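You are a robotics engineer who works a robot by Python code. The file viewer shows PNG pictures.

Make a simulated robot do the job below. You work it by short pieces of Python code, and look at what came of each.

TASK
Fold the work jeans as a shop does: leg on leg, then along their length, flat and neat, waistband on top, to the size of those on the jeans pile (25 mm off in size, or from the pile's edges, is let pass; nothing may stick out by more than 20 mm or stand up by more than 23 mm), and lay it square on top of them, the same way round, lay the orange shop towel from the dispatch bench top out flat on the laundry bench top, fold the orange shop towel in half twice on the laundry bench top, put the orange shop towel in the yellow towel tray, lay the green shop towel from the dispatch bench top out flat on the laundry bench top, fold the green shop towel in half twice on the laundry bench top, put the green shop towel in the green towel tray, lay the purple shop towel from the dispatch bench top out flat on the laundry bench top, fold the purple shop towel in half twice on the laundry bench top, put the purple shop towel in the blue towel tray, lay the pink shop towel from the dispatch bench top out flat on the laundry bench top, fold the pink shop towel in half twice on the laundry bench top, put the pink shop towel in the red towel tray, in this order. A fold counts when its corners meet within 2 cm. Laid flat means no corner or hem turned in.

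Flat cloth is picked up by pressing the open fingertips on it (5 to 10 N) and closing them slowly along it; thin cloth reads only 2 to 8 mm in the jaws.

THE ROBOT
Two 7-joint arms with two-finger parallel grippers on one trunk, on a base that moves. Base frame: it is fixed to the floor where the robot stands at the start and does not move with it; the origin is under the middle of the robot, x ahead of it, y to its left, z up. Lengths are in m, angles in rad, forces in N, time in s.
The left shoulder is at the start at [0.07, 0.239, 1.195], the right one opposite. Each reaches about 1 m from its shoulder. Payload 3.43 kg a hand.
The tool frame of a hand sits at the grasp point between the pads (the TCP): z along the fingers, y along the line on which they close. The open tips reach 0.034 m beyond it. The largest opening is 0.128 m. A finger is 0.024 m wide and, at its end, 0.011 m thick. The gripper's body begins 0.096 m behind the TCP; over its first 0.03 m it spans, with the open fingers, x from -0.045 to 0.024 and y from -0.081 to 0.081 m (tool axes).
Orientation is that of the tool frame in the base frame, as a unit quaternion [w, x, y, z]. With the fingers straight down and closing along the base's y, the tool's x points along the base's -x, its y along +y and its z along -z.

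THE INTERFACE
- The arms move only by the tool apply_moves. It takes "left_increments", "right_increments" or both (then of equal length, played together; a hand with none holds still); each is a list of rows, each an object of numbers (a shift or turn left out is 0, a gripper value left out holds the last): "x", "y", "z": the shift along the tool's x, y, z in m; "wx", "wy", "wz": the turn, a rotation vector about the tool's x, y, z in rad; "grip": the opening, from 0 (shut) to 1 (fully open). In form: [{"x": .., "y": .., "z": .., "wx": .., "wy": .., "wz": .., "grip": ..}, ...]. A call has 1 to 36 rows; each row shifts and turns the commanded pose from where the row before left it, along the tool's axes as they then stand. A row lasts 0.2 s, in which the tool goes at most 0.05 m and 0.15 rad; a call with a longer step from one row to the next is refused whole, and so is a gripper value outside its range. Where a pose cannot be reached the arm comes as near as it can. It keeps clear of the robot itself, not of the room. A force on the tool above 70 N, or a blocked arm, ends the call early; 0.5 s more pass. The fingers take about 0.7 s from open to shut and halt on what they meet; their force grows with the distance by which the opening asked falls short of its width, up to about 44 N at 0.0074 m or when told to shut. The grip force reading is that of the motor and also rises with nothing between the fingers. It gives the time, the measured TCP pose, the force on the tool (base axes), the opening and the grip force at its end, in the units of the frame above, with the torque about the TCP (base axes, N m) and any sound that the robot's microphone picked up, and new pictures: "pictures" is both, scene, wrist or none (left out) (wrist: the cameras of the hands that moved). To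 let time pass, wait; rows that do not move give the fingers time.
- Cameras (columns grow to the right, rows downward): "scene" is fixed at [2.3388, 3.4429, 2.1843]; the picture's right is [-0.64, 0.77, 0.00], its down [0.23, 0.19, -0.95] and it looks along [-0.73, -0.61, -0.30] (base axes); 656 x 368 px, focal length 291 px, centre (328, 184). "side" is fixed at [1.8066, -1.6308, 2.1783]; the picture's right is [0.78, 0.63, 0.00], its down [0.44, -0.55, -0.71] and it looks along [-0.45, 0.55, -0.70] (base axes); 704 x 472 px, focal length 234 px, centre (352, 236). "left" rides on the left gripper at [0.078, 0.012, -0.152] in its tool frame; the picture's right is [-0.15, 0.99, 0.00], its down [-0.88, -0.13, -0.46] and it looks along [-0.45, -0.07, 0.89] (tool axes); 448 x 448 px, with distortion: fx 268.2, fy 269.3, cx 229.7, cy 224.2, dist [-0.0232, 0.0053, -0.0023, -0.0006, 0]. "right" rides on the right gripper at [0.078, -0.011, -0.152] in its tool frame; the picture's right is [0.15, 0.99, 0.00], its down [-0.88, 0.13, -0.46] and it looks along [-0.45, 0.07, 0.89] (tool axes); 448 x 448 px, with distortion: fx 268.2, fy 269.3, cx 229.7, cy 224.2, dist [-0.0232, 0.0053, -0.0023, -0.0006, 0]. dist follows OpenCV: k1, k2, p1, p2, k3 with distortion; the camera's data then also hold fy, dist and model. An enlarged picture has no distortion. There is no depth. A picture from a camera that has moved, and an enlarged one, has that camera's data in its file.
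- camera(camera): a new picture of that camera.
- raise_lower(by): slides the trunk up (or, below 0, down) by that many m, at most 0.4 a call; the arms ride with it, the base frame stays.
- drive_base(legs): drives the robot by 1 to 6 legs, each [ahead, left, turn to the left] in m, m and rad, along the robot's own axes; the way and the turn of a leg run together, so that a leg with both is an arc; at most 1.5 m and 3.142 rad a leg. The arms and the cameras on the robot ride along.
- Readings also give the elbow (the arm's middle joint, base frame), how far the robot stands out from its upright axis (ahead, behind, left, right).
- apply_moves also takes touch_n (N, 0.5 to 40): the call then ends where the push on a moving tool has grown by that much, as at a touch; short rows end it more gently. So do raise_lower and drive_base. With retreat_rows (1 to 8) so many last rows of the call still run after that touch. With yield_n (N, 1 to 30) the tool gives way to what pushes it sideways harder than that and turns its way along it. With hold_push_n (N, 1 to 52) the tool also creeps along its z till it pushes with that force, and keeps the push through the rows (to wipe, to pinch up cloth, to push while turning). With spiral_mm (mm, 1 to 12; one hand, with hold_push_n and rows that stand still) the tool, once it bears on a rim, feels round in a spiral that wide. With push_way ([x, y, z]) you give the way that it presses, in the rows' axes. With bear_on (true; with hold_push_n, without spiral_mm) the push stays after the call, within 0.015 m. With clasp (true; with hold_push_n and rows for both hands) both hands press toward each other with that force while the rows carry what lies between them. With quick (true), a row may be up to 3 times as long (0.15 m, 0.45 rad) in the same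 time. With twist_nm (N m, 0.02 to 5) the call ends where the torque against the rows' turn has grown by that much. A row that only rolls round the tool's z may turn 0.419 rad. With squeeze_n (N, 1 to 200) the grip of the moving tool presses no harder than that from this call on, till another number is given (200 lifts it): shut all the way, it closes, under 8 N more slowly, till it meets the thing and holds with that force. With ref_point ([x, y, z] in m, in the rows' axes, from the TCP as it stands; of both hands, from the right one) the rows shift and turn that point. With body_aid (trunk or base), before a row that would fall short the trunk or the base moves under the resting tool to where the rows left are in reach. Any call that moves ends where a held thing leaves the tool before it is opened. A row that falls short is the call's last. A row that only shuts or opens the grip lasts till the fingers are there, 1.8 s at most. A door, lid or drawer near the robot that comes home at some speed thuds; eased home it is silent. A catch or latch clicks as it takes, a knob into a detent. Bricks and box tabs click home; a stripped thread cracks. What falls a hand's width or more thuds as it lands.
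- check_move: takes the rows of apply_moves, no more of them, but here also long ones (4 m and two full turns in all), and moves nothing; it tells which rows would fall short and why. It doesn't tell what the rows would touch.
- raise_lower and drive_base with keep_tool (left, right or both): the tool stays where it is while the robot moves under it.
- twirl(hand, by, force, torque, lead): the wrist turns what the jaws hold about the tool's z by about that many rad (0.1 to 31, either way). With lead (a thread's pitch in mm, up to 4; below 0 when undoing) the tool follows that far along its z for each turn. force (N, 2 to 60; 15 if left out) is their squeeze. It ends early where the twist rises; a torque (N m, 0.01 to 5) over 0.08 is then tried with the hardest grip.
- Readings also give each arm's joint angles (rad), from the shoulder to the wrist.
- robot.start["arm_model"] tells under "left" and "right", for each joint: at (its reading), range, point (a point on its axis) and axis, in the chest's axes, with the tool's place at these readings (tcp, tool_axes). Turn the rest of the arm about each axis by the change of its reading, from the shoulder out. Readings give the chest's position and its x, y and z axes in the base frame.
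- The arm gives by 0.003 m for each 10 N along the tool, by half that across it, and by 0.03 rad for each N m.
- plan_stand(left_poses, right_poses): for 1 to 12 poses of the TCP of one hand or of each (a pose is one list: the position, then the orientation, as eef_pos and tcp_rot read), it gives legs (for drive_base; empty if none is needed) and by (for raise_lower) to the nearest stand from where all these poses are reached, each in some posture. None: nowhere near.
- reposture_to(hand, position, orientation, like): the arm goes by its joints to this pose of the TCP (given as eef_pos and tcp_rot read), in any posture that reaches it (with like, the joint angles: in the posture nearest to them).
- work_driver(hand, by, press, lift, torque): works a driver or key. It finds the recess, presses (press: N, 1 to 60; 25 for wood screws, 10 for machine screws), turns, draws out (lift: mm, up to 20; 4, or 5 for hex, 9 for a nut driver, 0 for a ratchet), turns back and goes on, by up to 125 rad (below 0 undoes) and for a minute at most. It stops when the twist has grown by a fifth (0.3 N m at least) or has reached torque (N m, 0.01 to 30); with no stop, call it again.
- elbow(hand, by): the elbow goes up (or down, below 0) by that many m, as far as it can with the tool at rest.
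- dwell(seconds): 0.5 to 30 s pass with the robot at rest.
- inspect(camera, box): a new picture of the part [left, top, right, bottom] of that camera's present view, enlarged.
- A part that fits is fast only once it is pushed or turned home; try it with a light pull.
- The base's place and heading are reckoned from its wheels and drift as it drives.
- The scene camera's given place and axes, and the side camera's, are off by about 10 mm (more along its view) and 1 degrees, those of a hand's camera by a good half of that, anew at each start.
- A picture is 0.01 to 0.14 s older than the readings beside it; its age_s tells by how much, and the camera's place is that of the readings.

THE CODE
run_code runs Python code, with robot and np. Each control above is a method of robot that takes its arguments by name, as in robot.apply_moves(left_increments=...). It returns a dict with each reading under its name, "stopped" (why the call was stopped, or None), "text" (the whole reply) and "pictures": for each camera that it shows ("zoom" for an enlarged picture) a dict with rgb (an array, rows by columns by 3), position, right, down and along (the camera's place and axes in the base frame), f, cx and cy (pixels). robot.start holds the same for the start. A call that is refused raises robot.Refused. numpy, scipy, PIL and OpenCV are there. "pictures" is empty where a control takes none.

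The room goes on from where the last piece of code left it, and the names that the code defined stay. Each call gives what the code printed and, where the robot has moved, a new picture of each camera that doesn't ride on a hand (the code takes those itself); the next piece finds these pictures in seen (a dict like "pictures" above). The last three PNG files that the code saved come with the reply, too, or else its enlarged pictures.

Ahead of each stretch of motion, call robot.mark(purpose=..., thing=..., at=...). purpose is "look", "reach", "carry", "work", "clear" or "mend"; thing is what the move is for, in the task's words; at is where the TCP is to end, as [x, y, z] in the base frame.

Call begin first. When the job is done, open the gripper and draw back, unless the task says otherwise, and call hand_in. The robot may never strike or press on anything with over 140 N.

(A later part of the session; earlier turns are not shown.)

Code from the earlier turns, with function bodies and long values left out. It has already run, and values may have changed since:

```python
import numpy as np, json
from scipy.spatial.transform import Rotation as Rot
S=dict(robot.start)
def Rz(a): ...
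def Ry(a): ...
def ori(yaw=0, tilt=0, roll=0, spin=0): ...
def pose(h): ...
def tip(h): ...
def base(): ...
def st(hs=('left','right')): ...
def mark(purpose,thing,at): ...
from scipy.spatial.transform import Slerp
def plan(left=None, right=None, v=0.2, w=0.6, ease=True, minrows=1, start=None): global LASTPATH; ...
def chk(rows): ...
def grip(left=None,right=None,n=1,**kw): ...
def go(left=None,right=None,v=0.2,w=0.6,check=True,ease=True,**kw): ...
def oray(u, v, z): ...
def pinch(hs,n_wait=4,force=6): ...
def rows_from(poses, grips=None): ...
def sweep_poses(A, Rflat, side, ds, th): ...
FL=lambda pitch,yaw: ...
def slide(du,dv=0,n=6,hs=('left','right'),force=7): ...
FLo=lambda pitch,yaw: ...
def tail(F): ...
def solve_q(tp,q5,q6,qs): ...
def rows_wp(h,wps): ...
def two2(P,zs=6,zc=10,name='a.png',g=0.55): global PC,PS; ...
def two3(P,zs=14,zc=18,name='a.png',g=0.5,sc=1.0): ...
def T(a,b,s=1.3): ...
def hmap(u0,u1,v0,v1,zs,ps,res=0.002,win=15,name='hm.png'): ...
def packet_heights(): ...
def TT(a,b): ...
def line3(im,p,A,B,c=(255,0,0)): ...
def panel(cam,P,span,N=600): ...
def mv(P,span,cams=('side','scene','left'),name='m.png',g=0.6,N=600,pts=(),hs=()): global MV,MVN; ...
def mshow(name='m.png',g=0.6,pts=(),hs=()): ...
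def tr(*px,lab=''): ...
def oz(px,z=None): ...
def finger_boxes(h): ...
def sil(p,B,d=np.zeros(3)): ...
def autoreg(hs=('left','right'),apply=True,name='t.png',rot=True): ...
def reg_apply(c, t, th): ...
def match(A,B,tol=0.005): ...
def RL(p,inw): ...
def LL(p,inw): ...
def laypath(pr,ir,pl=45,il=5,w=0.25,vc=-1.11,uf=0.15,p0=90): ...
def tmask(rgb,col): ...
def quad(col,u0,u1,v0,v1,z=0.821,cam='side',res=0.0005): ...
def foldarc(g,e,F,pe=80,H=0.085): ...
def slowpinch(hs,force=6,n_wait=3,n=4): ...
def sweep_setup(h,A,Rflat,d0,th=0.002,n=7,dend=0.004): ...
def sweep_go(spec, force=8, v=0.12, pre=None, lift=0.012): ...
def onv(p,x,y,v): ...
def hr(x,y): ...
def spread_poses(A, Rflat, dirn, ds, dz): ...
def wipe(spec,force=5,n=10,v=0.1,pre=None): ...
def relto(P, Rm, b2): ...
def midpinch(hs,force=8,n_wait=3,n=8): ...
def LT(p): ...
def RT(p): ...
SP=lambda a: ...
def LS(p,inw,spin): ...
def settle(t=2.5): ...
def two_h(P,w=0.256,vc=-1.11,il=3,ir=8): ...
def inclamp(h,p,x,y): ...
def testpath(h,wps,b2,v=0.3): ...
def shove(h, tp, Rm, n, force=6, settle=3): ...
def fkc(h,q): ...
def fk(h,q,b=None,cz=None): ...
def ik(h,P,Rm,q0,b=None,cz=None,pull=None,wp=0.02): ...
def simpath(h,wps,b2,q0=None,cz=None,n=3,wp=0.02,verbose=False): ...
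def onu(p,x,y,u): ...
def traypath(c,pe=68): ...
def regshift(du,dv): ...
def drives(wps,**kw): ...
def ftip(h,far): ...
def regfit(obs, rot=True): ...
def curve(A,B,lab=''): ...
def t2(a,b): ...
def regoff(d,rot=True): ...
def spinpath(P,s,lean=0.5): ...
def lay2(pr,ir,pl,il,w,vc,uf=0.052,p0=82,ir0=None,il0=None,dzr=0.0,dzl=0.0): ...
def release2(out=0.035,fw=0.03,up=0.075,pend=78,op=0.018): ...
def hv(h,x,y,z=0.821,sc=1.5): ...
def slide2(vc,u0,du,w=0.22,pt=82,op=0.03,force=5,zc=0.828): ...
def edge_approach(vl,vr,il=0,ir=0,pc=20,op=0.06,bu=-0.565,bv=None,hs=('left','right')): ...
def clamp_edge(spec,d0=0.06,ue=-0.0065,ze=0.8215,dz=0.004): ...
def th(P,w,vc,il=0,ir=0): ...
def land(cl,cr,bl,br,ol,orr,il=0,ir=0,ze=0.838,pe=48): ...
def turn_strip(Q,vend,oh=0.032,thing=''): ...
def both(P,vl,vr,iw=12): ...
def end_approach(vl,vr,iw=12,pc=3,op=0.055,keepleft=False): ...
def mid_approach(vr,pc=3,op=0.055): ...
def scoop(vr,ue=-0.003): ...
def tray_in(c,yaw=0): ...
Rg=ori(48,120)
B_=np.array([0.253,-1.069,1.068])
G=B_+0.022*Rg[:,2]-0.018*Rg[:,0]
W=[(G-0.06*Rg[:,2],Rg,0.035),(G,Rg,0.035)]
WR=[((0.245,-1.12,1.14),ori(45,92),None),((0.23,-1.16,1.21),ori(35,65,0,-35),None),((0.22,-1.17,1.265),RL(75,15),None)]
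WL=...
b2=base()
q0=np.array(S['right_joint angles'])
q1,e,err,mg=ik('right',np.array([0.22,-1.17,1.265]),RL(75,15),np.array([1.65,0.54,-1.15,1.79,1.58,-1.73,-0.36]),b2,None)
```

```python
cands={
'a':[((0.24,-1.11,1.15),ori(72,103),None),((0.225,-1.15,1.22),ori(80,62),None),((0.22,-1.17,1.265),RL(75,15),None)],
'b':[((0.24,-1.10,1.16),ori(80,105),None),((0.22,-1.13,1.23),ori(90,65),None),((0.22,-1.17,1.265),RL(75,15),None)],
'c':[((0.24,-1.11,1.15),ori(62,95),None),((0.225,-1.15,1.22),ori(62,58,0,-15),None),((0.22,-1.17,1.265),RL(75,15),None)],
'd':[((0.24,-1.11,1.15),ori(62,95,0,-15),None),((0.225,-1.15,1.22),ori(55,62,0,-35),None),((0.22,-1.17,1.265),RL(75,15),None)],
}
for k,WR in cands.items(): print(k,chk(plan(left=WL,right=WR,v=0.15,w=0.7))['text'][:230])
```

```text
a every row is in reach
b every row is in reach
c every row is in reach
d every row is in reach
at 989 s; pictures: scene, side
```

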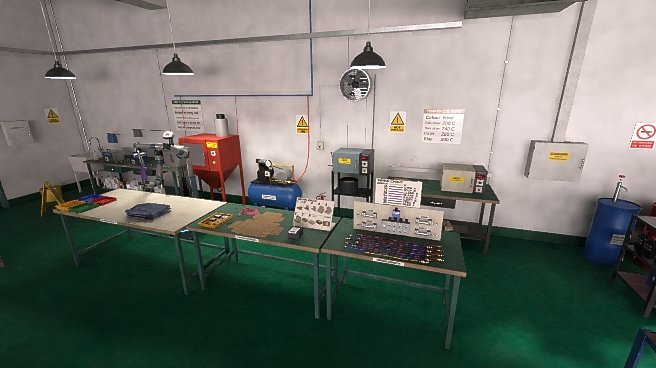

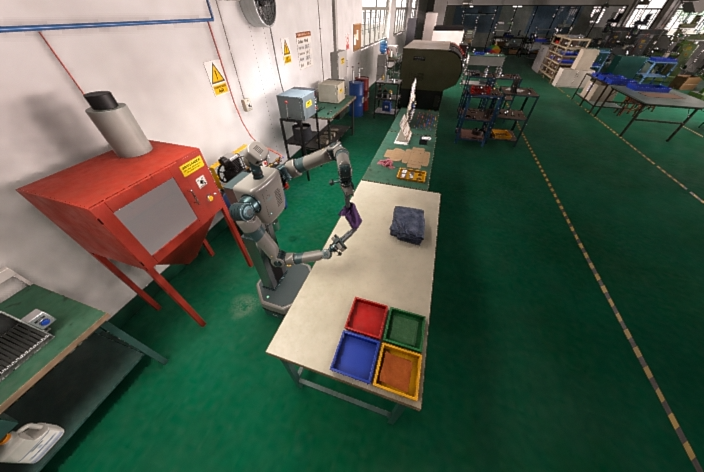

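```python
WR=cands['a']+[(None,None,None),(None,None,None)]
WL=[((0.20,-1.04,1.24),FLo(84,95)@Ry(-np.radians(2)),None),((0.20,-1.04,1.195),FLo(78,50)@Ry(-np.radians(15)),None),((0.205,-1.05,1.16),FLo(70,10)@Ry(-np.radians(32)),None),((0.204,-1.047,1.16),FLo(70,10)@Ry(-np.radians(32)),0.04),((0.18,-0.98,1.17),LL(62,42),0.04)]
mark('work','purple shop towel',(0.21,-1.18,1.30))
go(left=WL,right=WR,v=0.15,w=0.7); st()
mv(tip('right')+[0,0,-0.17],0.46,cams=('side','scene','left'),name='m.png',N=600)
```

```text
left tip [ 0.178 -0.979  1.167] z [ 0.36 -0.66 -0.66] y [0.88 0.   0.48] F [-0.7  0.5  0.2] open 0.0396 gf 0.1 q [1.58, 1.12, -1.52, 2.14, 1.64, -0.76, -0.74] elb [-0.12 -0.53  1.33]
right tip [ 0.223 -1.168  1.266] z [ 0.25  0.26 -0.93] y [-0.97 -0.   -0.26] F [ 0.5 -0.1  0.1] open 0.0019 gf 44.1 q [1.89, 0.48, -1.5, 1.74, 1.72, -1.41, -0.33] elb [ 0.02 -1.55  1.46]
base [-0.413 -1.132 -0.013] chest z 1.328 t 994.9
at 996 s; pictures: scene, side, m.png
```

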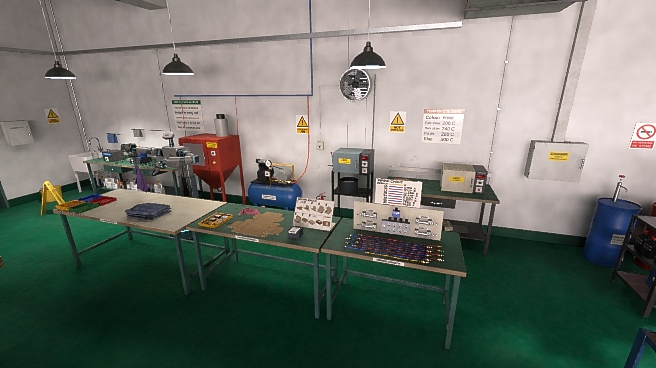

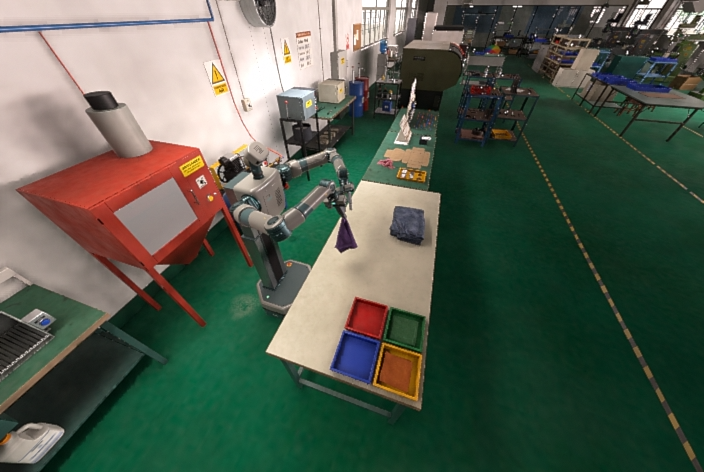

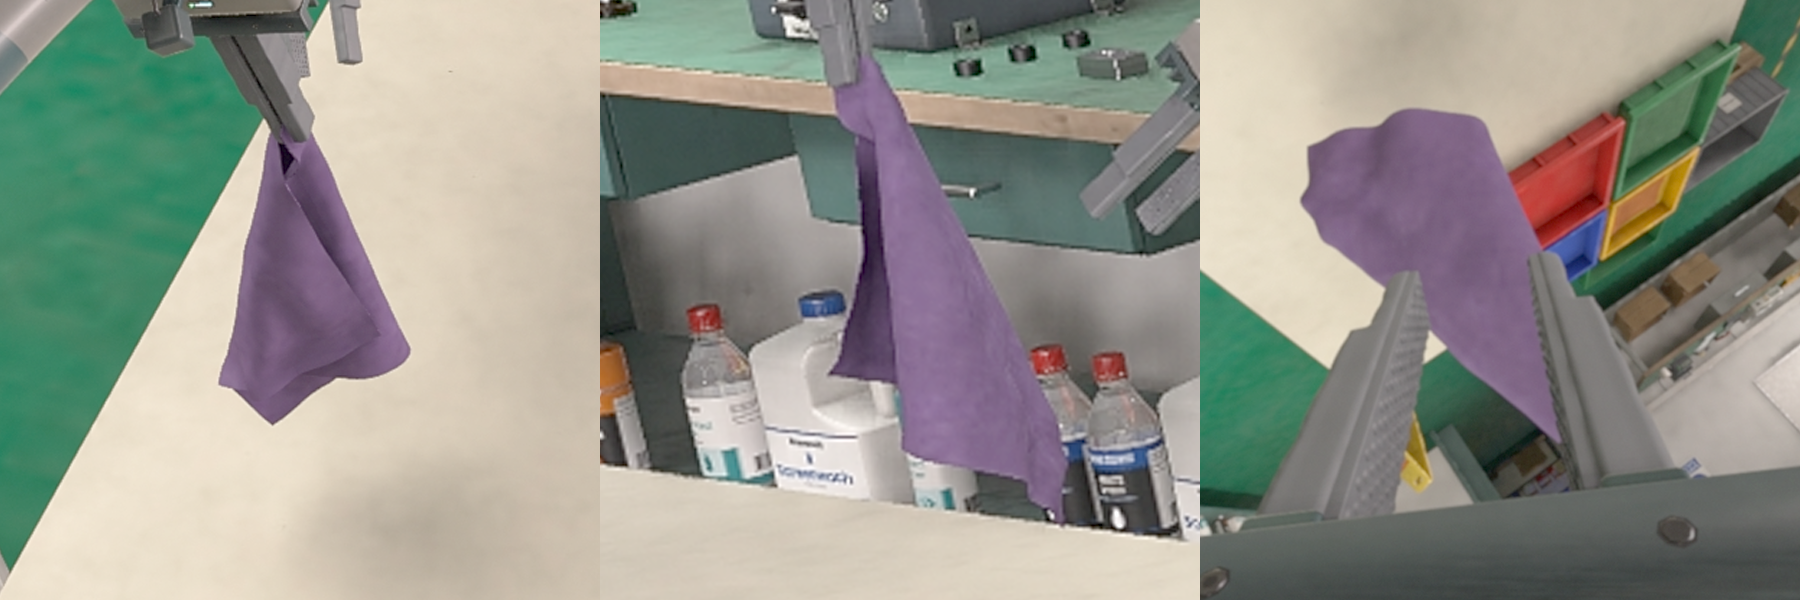

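```python
mv(tip('right')+[0,0,-0.18],0.46,cams=('side','scene','right'),name='m.png',N=600)
print(S['time'])
```

```text
994.9
at 999 s; pictures: m.png
```

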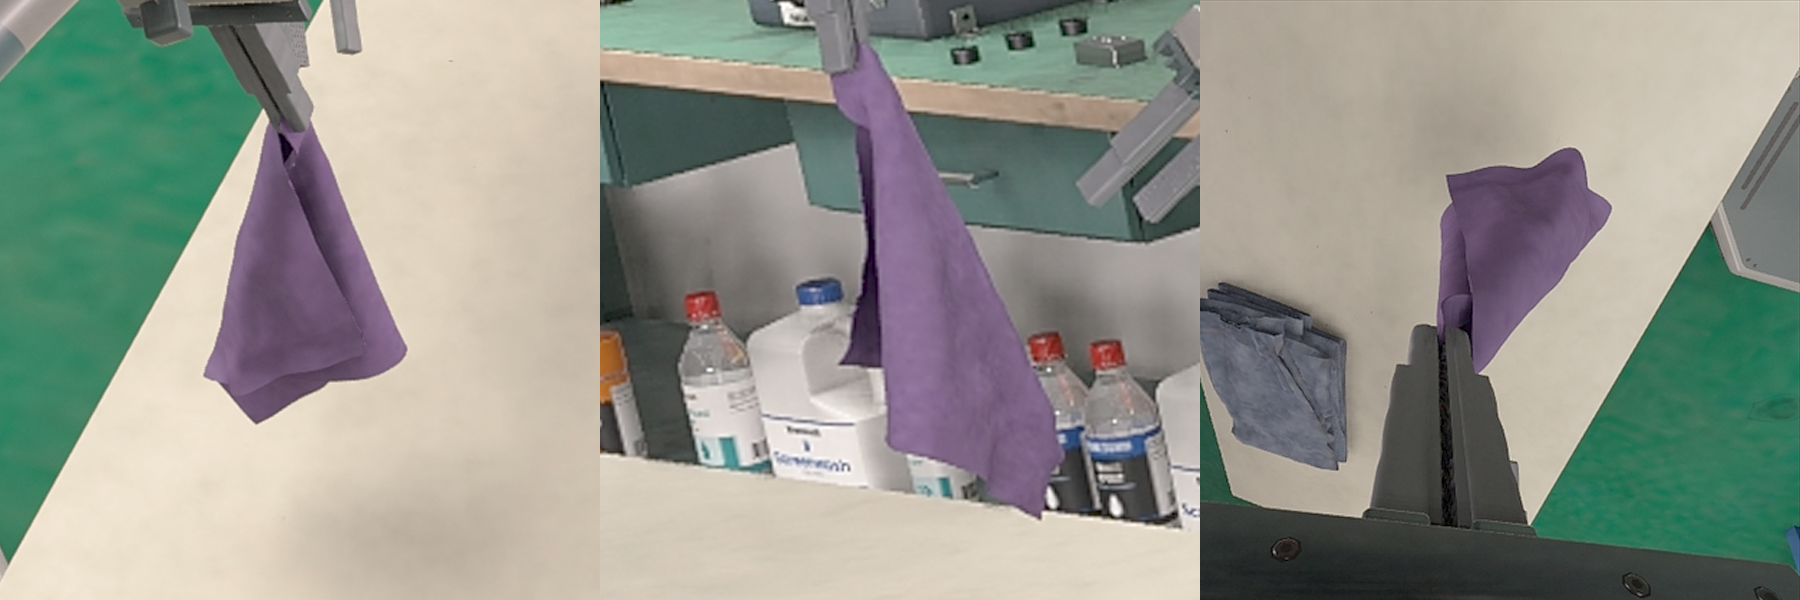

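```python
C_=tr((365,354),(840,365),(1447,176),lab='side corner')
curve([(345,300),(320,245),(300,200),(288,165)],[(1447,176),(1455,215),(1466,255),(1472,295),(1474,340)],'upper hem')
curve([(330,361),(290,375),(240,398)],[(1447,176),(1490,171),(1535,167),(1570,148),(1585,160)],'lower hem')
tr((256,423),(1040,518),lab='bottom')
mv(tip('right')+[0,0,-0.04],0.15,cams=('side','scene','left'),name='m.png',N=600)
```

```text
side corner [ 0.278 -1.175  1.049] [0.0007, 0.0011, 0.0016]
upper hem (345, 300) [1454.  208.] [ 0.259 -1.169  1.098] 0.0
upper hem (320, 245) [1463.  245.] [ 0.238 -1.165  1.145] 0.0
upper hem (300, 200) [1469.  276.] [ 0.224 -1.166  1.187] 0.0
upper hem (288, 165) [1473.  310.] [ 0.214 -1.162  1.216] 0.0
lower hem (330, 361) [1483.  172.] [ 0.251 -1.183  1.042] 0.0001
lower hem (290, 375) [1526.  168.] [ 0.22  -1.189  1.021] 0.0001
lower hem (240, 398) [1576.  153.] [ 0.183 -1.204  0.998] 0.0001
bottom [ 0.169 -1.139  0.893] [0.0008, 0.0008]
at 999 s; pictures: m.png
```

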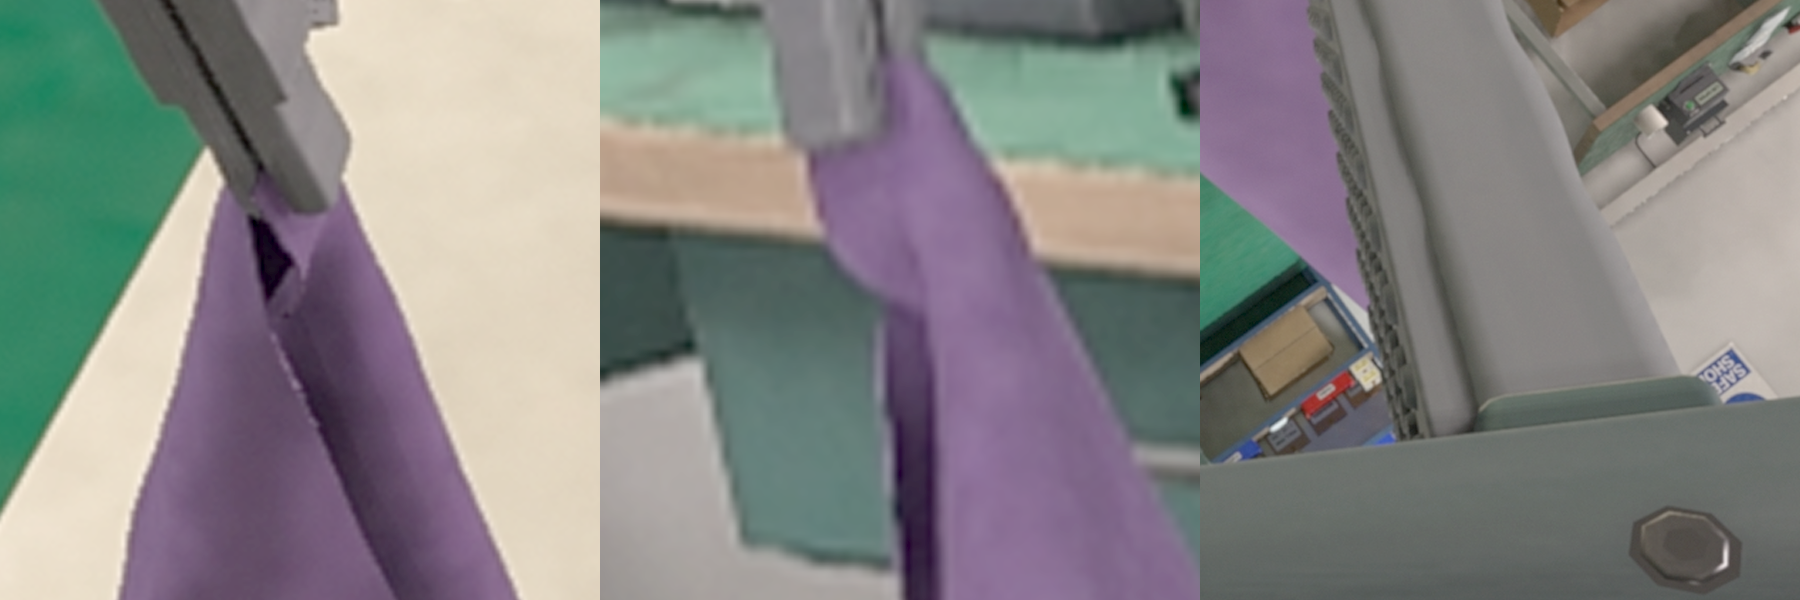

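```python
Rh=pose('right')[1]; th0=tip('right')
def spinpath(P,s,lean=0.5,n=4):
    ax=np.cross(Rh[:,2],[0,0,-1.]); W=[]
    for f in np.linspace(0,1,n+1)[1:]:
        W.append((th0+f*(np.array(P)-th0),Rz(np.radians(s*f))@Rot.from_rotvec(ax*(1-lean)*f).as_matrix()@Rh,None))
    return W
for s in (-200,-210,-220):
    WR=spinpath((0.26,-1.09,1.275),s,0.5)
    WL=[((0.15,-0.965,1.15),ori(-52,58),0.035),((0.12,-0.975,1.12),ori(-40,66),0.03),((0.11,-0.99,1.10),ori(-30,72),0.03),((0.11,-1.0,1.09),ori(-26,74),0.028)]
    print(s,chk(plan(left=WL,right=WR,v=0.15,w=0.7))['text'][:250])
```

```text
-200 left hand would fall short: row 13, 14, 15, 16, 17, 18, 19, 21, 25 (row 13: joint 4 at its end (1 is at the shoulder); short by 0.008 m and 0.035 rad; the last pose is in reach with the trunk moved by 0.1 m; with body_aid the robot looks for a place 
-210 left hand would fall short: row 14, 15, 16, 17, 18, 19, 20, 24, 26 (row 14: joint 4 at its end (1 is at the shoulder); short by 0.005 m and 0.035 rad; the last pose is in reach with the trunk moved by 0.1 m; with body_aid the robot looks for a place 
-220 left hand would fall short: row 14, 15, 16, 17, 18, 19, 20, 21, 23, 25 (row 14: joint 4 at its end (1 is at the shoulder); short by 0.006 m and 0.035 rad; the last pose is in reach with the trunk moved by 0.1 m; with body_aid the robot looks for a pl
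at 999 s; pictures: scene, side
```

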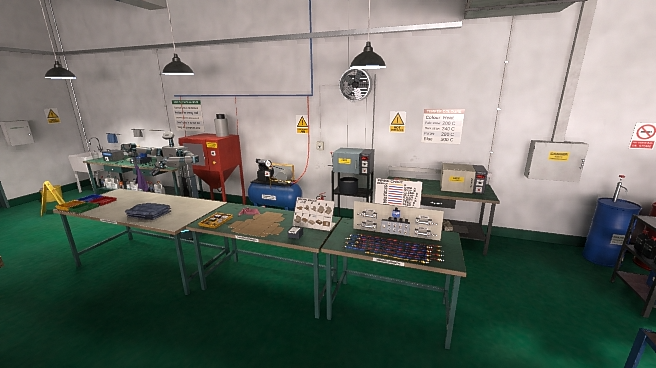

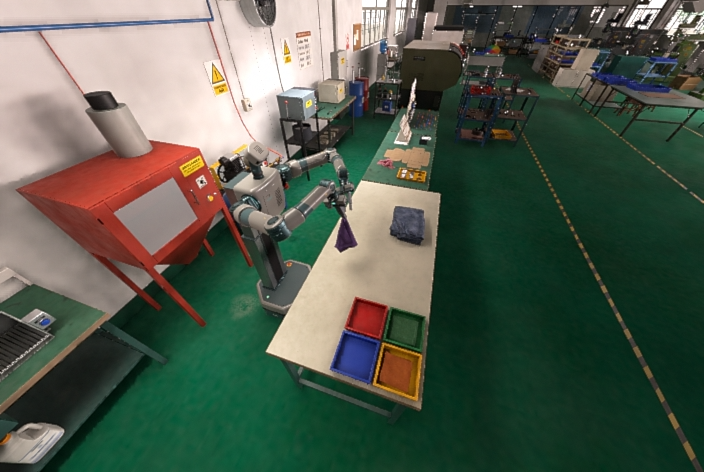

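```python
for P,s in (((0.30,-1.08,1.275),-220),((0.31,-1.08,1.275),-230),((0.31,-1.08,1.275),-210)):
    WR=spinpath(P,s,0.5)
    WL=[((0.17,-0.965,1.15),ori(-52,58),0.035),((0.165,-0.965,1.12),ori(-45,66),0.03),((0.165,-0.97,1.10),ori(-38,72),0.03),((0.17,-0.975,1.085),ori(-34,74),0.028)]
    print(P,s,chk(plan(left=WL,right=WR,v=0.15,w=0.7))['text'][:250])
```

```text
(0.3, -1.08, 1.275) -220 right hand would fall short: row 24, 25, 27 (row 24: joint 2, 6 at its end (1 is at the shoulder); short by 0.004 m and 0.07 rad; the last pose is in reach with the trunk moved by 0.1 m; with body_aid the robot looks for a place from which the rows a
(0.31, -1.08, 1.275) -230 right hand would fall short: row 23, 24, 25, 26, 27, 28, 30 (row 23: joint 2, 6 at its end (1 is at the shoulder); short by 0.006 m and 0.105 rad; no clear posture reaches the last pose from here; it does with the base 0.1 m ahead and 0.0 to the left
(0.31, -1.08, 1.275) -210 right hand would fall short: row 22, 23, 24, 25, 26, 27 (row 22: joint 2, 6 at its end (1 is at the shoulder); short by 0.004 m and 0.07 rad; no clear posture reaches the last pose from here; it does with the base 0.1 m ahead and 0.0 to the left; it
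at 999 s; pictures: scene, side
```

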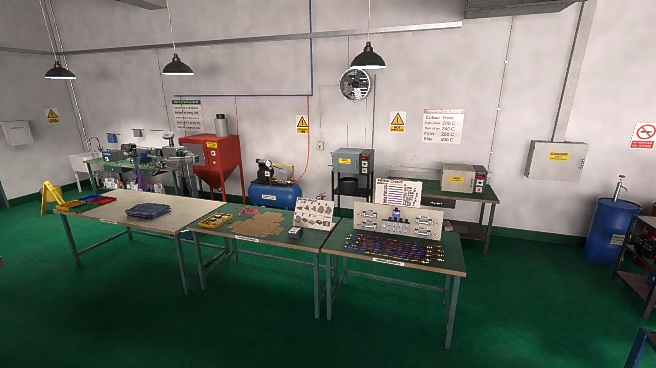

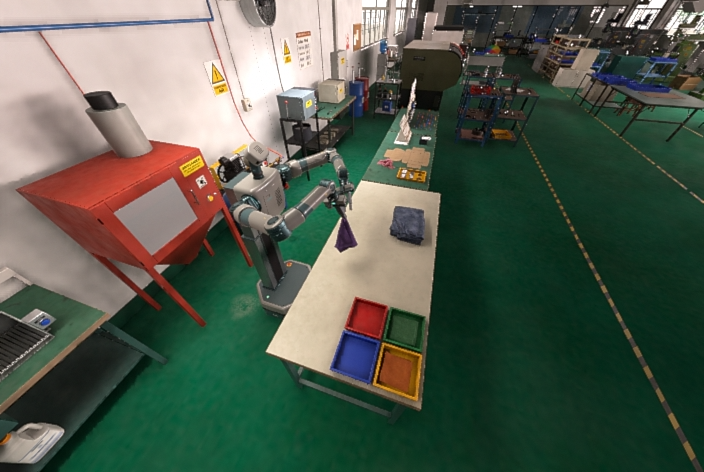

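```python
def spin2(P,s,zend=(0.08,0.03,-1),n=4):
    ze=np.array(zend,float); ze/=np.linalg.norm(ze); z0=Rh[:,2]; W=[]
    for f in np.linspace(0,1,n+1)[1:]:
        zf=z0+f*(ze-z0); zf/=np.linalg.norm(zf); ax=np.cross(z0,zf); 
        Rl=Rot.from_rotvec(ax/np.linalg.norm(ax)*np.arcsin(np.linalg.norm(ax))).as_matrix()@Rh
        W.append((th0+f*(np.array(P)-th0),Rl@Rz(np.radians(-s*f)),None))
    return W
for P,s in (((0.30,-1.08,1.26),-220),((0.29,-1.08,1.26),-230),((0.29,-1.08,1.26),-210)):
    WR=spin2(P,s)
    WL=[((0.17,-0.965,1.15),ori(-52,58),0.035),((0.165,-0.965,1.12),ori(-45,66),0.03),((0.165,-0.97,1.09),ori(-38,72),0.03),((0.17,-0.975,1.07),ori(-34,74),0.028)]
    print(P,s,np.round(WR[-1][1][:,0],2),chk(plan(left=WL,right=WR,v=0.15,w=0.7))['text'][:250])
```

```text
(0.3, -1.08, 1.26) -220 [0.62 0.78 0.07] every row is in reach
(0.29, -1.08, 1.26) -230 [0.74 0.66 0.08] every row is in reach
(0.29, -1.08, 1.26) -210 [0.47 0.88 0.06] every row is in reach
at 999 s; pictures: scene, side
```

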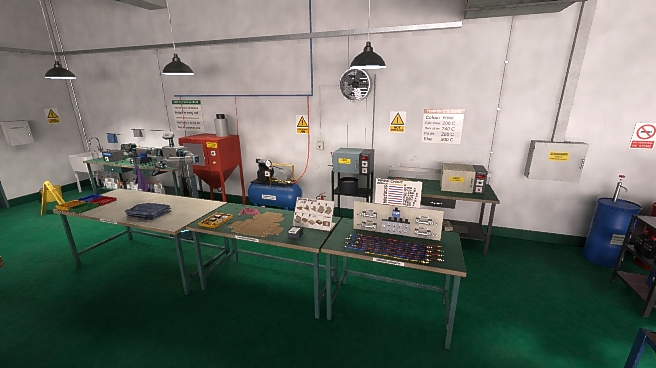

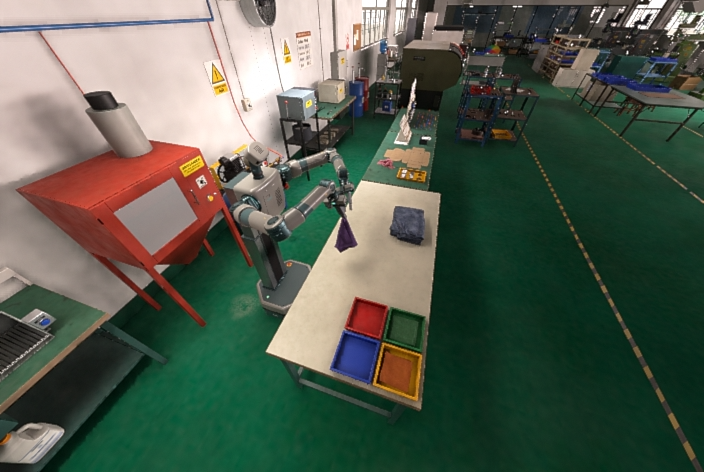

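```python
WR=spin2((0.29,-1.08,1.26),-230)
WL=[((0.17,-0.965,1.15),ori(-52,58),0.035),((0.165,-0.965,1.12),ori(-45,66),0.03),((0.168,-0.965,1.09),ori(-40,72),0.03),((0.175,-0.97,1.065),ori(-38,74),0.028)]
mark('work','purple shop towel',(0.29,-1.08,1.294))
go(left=WL,right=WR,v=0.15,w=0.7); st()
import time; time.sleep(1.5)
mv((0.26,-1.06,1.06),0.36,cams=('side','scene','left'),name='m.png',N=600)
```

```text
left tip [ 0.178 -0.971  1.068] z [ 0.75 -0.6  -0.28] y [ 0.62  0.78 -0.  ] F [1.1 0.6 0.2] open 0.0286 gf 0.0 q [0.69, 1.14, -1.14, 2.33, -0.03, -0.52, 1.16] elb [-0.2  -0.52  1.17]
right tip [ 0.29  -1.082  1.26 ] z [ 0.08  0.03 -1.  ] y [ 0.67 -0.74  0.02] F [-0.7  0.9  0.2] open 0.0019 gf 43.9 q [2.29, -0.2, -2.56, 1.01, 2.8, -1.24, 3.01] elb [-0.02 -1.27  1.58]
base [-0.413 -1.132 -0.013] chest z 1.3272 t 1006.5
at 1008 s; pictures: scene, side, m.png
```

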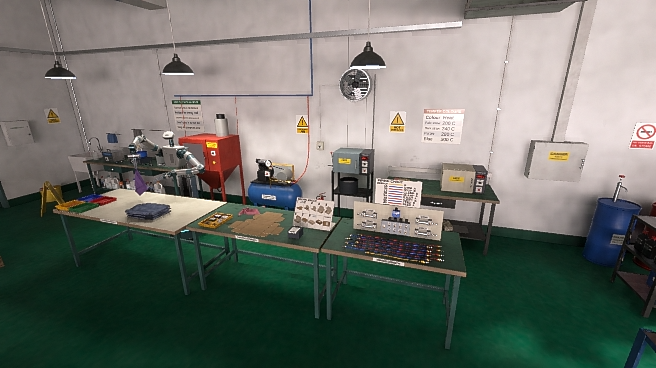

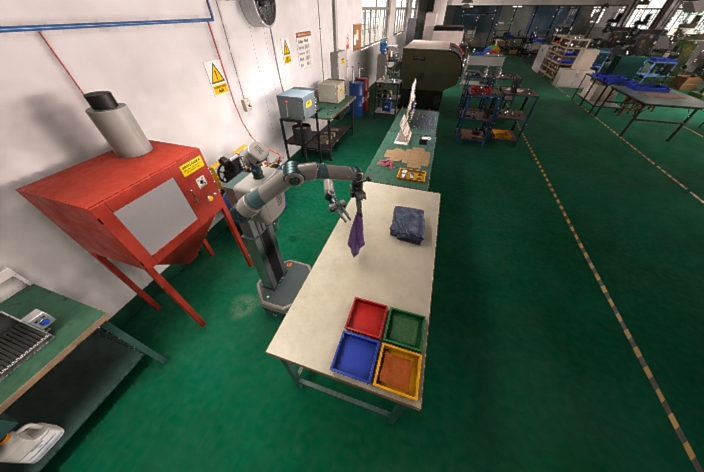

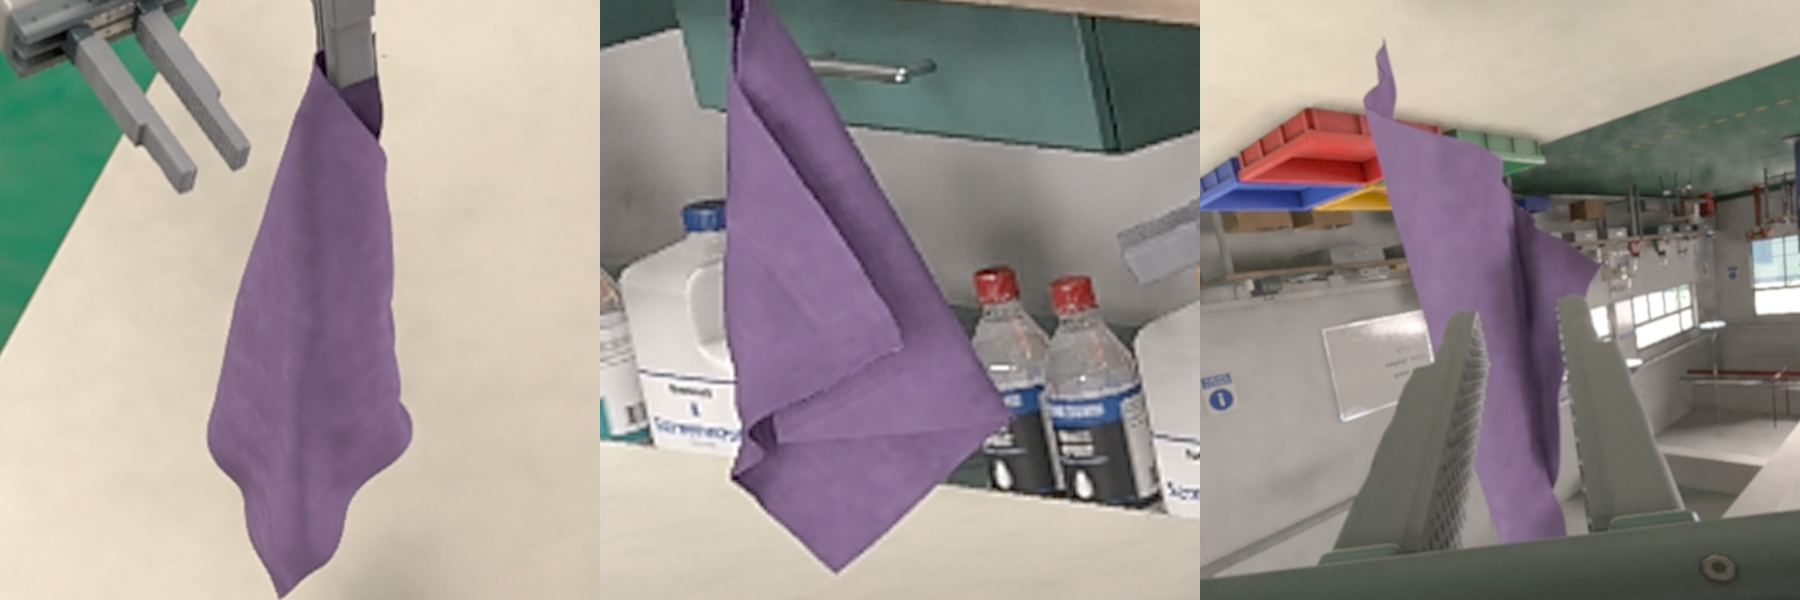

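```python
mv((0.30,-1.06,1.05),0.26,cams=('side','scene','left'),name='m.png',N=600)
```

```text
at 1008 s; pictures: m.png
```

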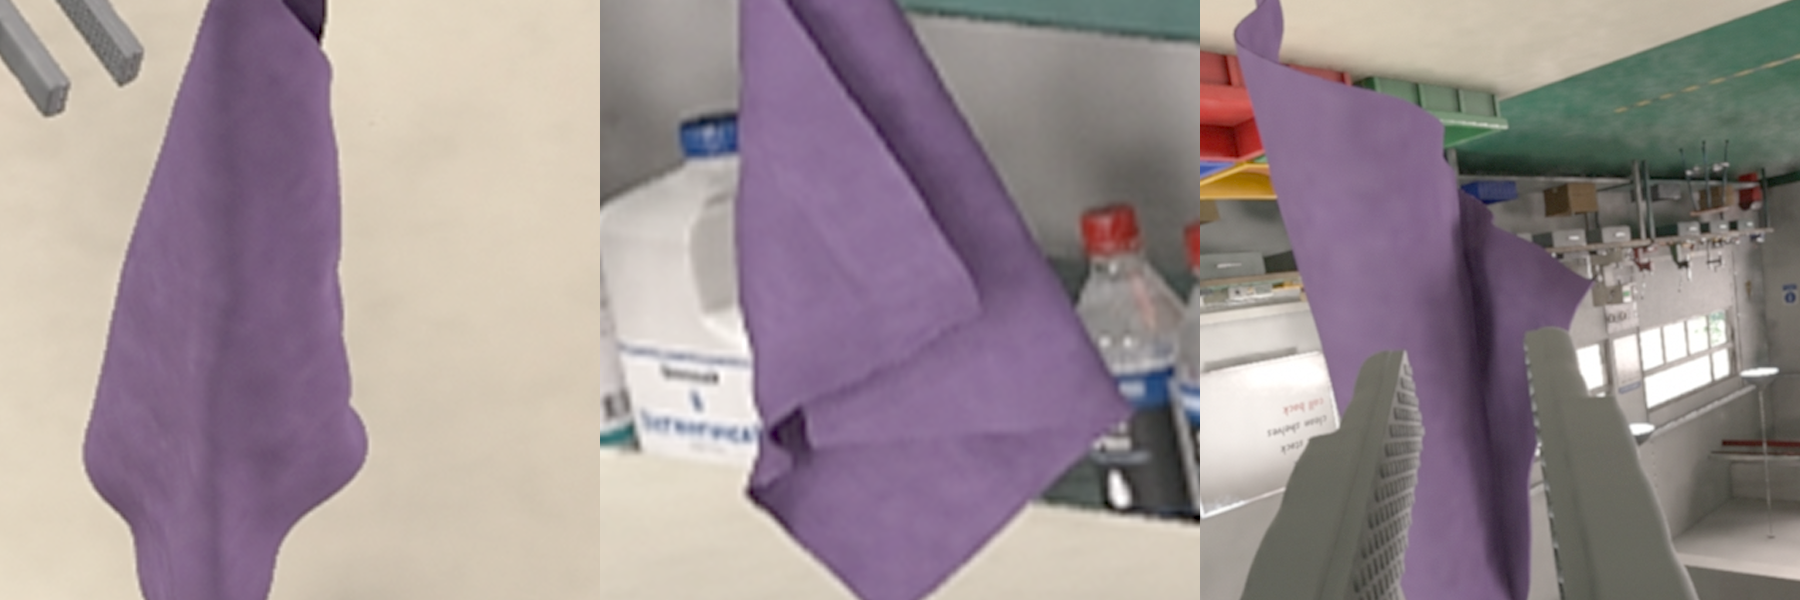

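```python
C_=tr((981,314),(1593,279),lab='corner')
Lw=curve([(1565,262),(1530,244),(1495,226),(1478,202)],[(981,314),(940,333),(900,356),(850,380),(803,403),(765,425)],'lower')
Up=curve([(1575,315),(1540,420),(1530,520)],[(981,314),(972,272),(930,205),(870,110),(790,5)],'upper')
tr((1131,412),(1443,122),lab='pleat')
```

```text
corner [ 0.301 -1.012  1.047] [0.0007, 0.0007]
lower (1565, 262) [930. 339.] [ 0.312 -1.032  1.038] 0.0
lower (1530, 244) [891. 360.] [ 0.316 -1.052  1.028] 0.0
lower (1495, 226) [840. 385.] [ 0.323 -1.076  1.017] 0.0
lower (1478, 202) [765. 425.] [ 0.342 -1.101  1.002] 0.0003
upper (1575, 315) [974. 283.] [ 0.296 -1.019  1.06 ] 0.0002
upper (1540, 420) [918. 186.] [ 0.294 -1.042  1.102] 0.0002
upper (1530, 520) [845.  77.] [ 0.302 -1.061  1.151] 0.0001
pleat [ 0.237 -1.02   0.986] [0.0044, 0.0044]
at 1008 s; pictures: none, as the robot has not moved
```

```python
def corner_pose(C,lo,up,a=0.024,b=0.017,maxroll=0.15):
    z=np.array(lo,float); z/=np.linalg.norm(z); up=np.array(up,float); n=np.cross(z,up); n/=np.linalg.norm(n)
    x=-(up-z*(up@z)); x/=np.linalg.norm(x); y=np.cross(z,x); R_=np.c_[x,y,z]
    return C+a*z-b*x,R_
G,Rg=corner_pose(C_,(0.015,-0.040,-0.016),(-0.005,-0.03,0.055)); print(np.round(G,3),np.round(Rg,2))
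W=[((0.235,-0.95,1.08),Slerp([0,1],Rot.from_matrix(np.array([pose('left')[1],Rg])))(0.7).as_matrix(),0.026),(G-0.065*Rg[:,2],Rg,0.025),(G-0.035*Rg[:,2],Rg,0.025)]
print(chk(plan(left=W+[(G,Rg,0.025)],v=0.12))['text'])
mark('reach','purple shop towel',G-0.034*Rg[:,2])
go(left=W,v=0.12,w=0.6); st(['left'])
mv(G,0.15,cams=('side','scene','left'),name='m.png',N=600,pts=[C_,G])
```

```text
[ 0.307 -1.04   1.055] [[ 0.11  0.94  0.33]
 [ 0.4   0.26 -0.88]
 [-0.91  0.23 -0.35]]
every row is in reach
left tip [ 0.297 -1.011  1.066] z [ 0.33 -0.88 -0.35] y [0.94 0.26 0.23] F [ 0.2 -0.2 -0.4] open 0.0259 gf 0.1 q [1.58, 0.86, -2.05, 1.61, 0.18, 0.42, 0.94] elb [-0.04 -0.59  1.32]
base [-0.413 -1.132 -0.013] chest z 1.3274 t 1010.3
at 1010 s; pictures: scene, side, m.png
```

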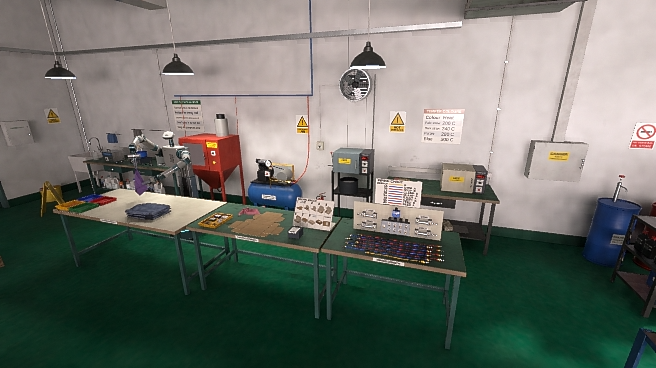

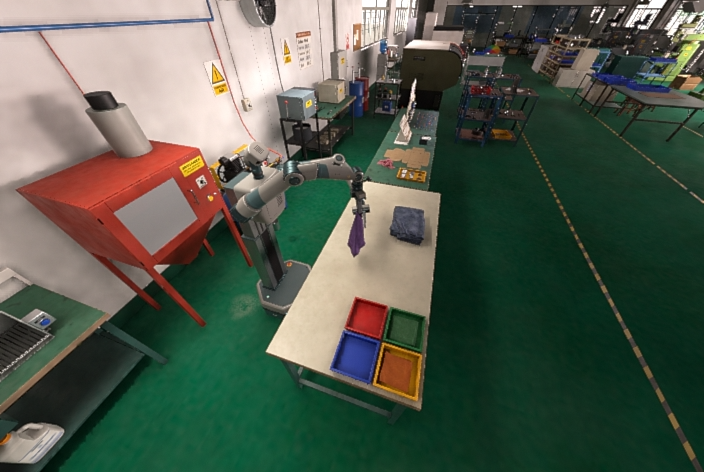

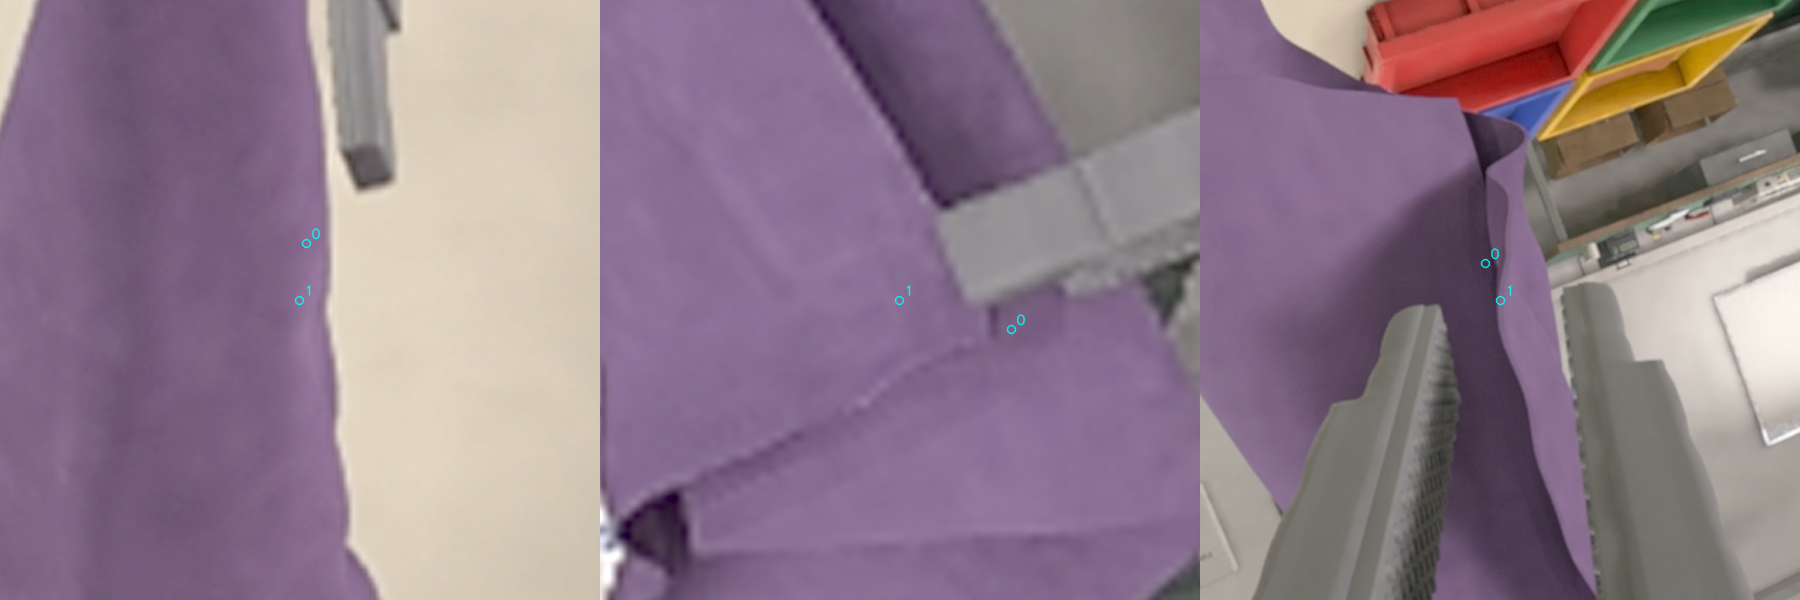

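```python
C2=tr((993,337),(1503,268),lab='corner now')
G=G+(C2-C_)*np.array([1,1,1]) if np.linalg.norm(C2-C_)<0.01 else G
go(left=[(G,Rg,0.022)],v=0.07); 
mv(G,0.15,cams=('scene','left'),name='m0.png',N=600)
mark('work','purple shop towel',pose('left')[0])
grip(left=0.0); st(['left'])
mv(G,0.15,cams=('side','scene','left'),name='m.png',N=600)
```

```text
corner now [ 0.305 -1.014  1.048] [0.0016, 0.0016]
left tip [ 0.31  -1.041  1.053] z [ 0.33 -0.88 -0.35] y [0.94 0.26 0.22] F [0.5 0.2 0.6] open 0.0019 gf 44.0 q [1.55, 0.78, -2.04, 1.56, 0.2, 0.4, 0.95] elb [-0.02 -0.61  1.31]
base [-0.413 -1.132 -0.013] chest z 1.3274 t 1012.5
at 1013 s; pictures: scene, side, m0.png, m.png
```

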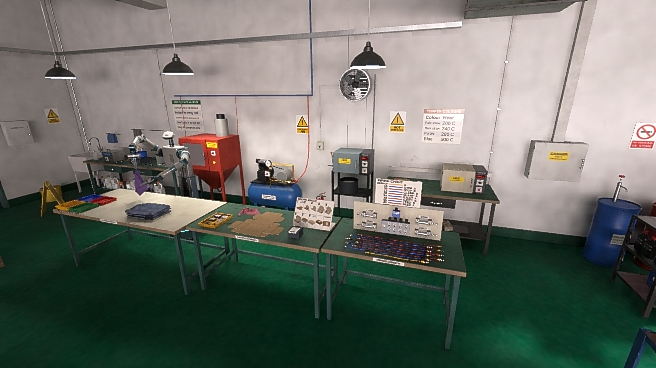

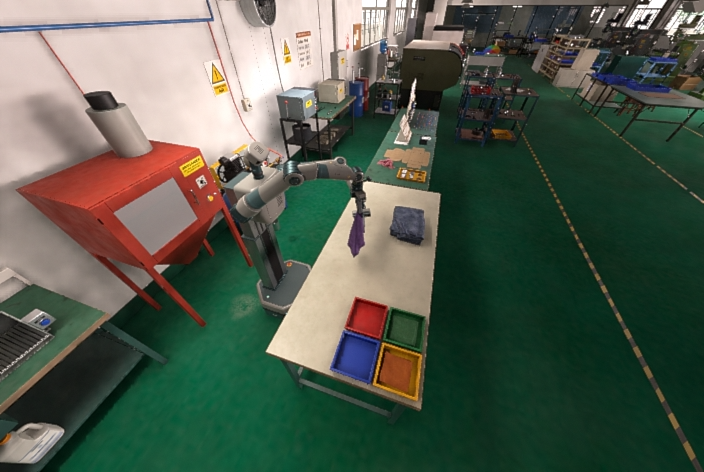

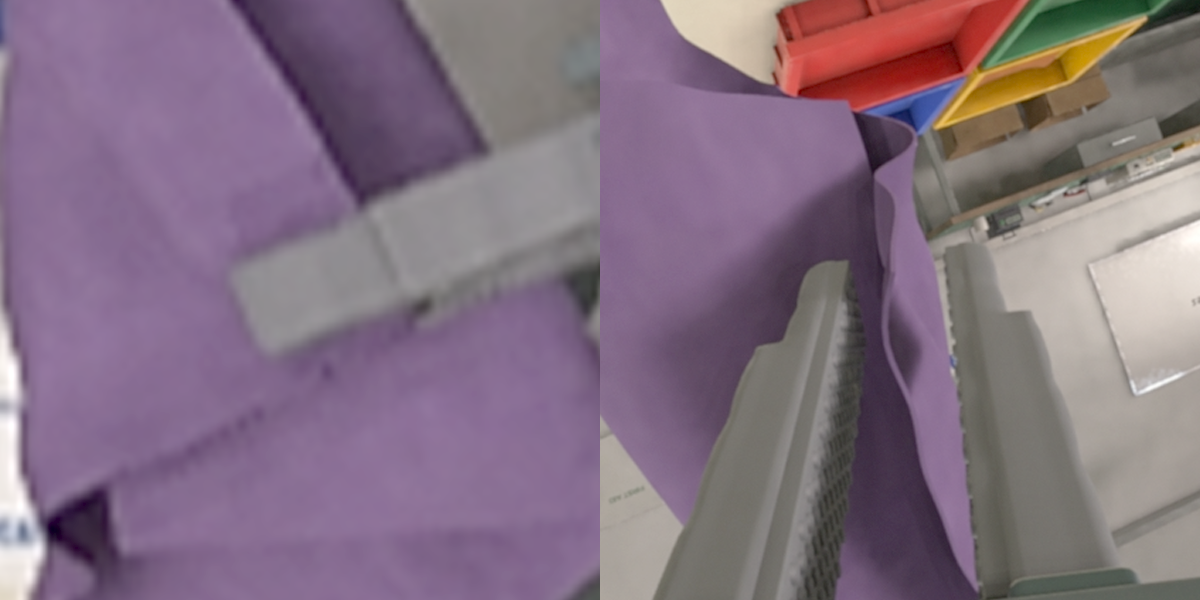

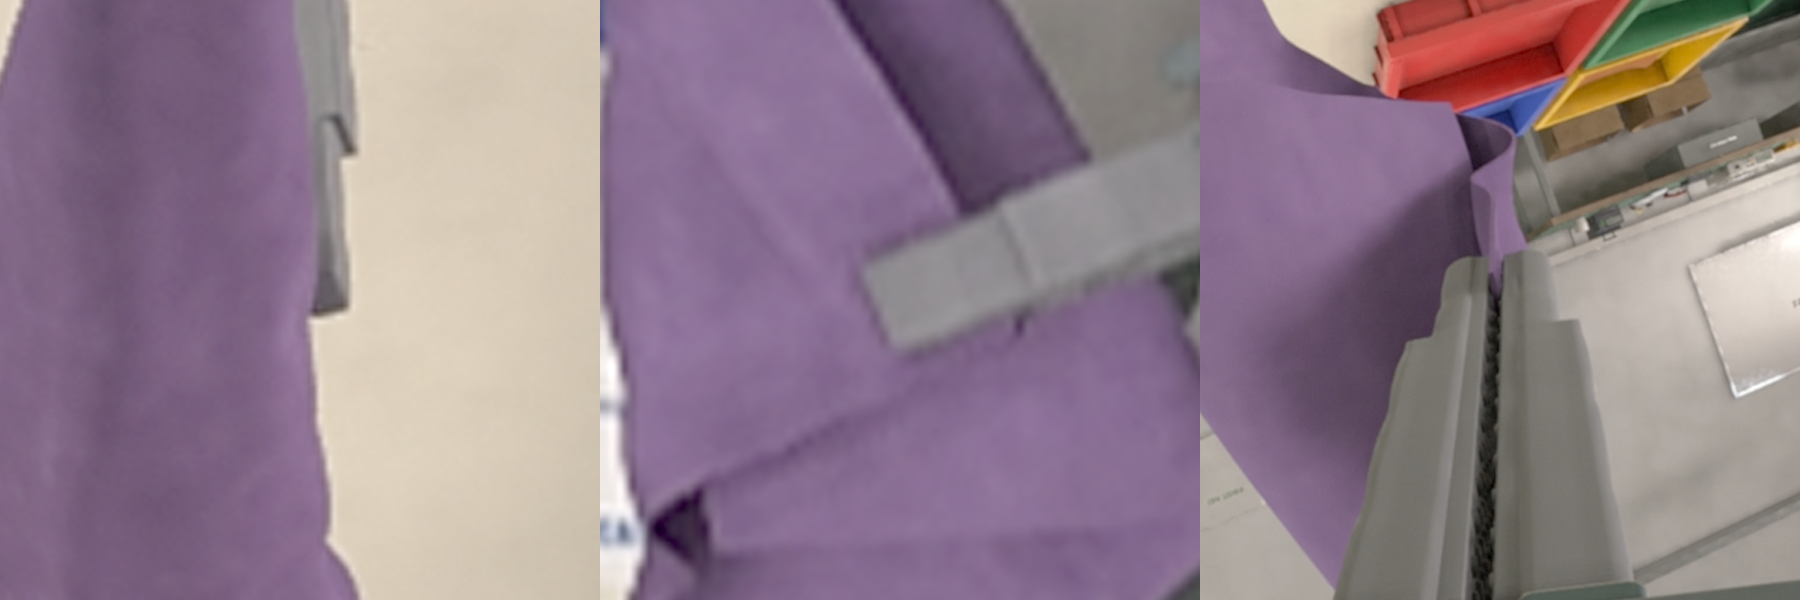

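```python
vc=-1.09
Rend=RL(82,0)
PR=[(0.29,-1.095,1.255),(0.29,-1.125,1.235),(0.295,-1.165,1.205),(0.30,-1.205,1.17)]
WR=[(p,Rend@Rz(np.radians(s)),None) for p,s in zip(PR,(172,115,57,0))]
PL=[(0.305,-1.025,1.06),(0.30,-1.005,1.085),(0.30,-0.985,1.125),(0.30,-0.975,1.17)]
RLs=[ori(-62,62),ori(-55,48,0,15),ori(-50,28,0,30),LL(82,4)]
print([np.round(r[:,0],2) for r in RLs]); print([np.round(r[1][:,0],2) for r in WR])
WL=[(p,r,None) for p,r in zip(PL,RLs)]
print(chk(plan(left=WL,right=WR,v=0.15,w=0.7))['text'][:400])
sl=Slerp([0,1],Rot.from_matrix(np.array([pose('left')[1],LL(82,4)])))
WL2=[(p,sl(s).as_matrix(),None) for p,s in zip(PL,(0.12,0.35,0.66,1))]
print(chk(plan(left=WL2,right=WR,v=0.15,w=0.7))['text'][:400])
```

```text
[array([-0.22,  0.41, -0.88]), array([-0.16,  0.68, -0.72]), array([-0.11,  0.91, -0.41]), array([ 0.01,  1.  , -0.07])]
[array([-0.14,  0.99, -0.02]), array([-0.9 ,  0.42, -0.13]), array([-0.83, -0.54, -0.12]), array([-0., -1.,  0.])]
every row is in reach
every row is in reach
at 1013 s; pictures: scene, side
```

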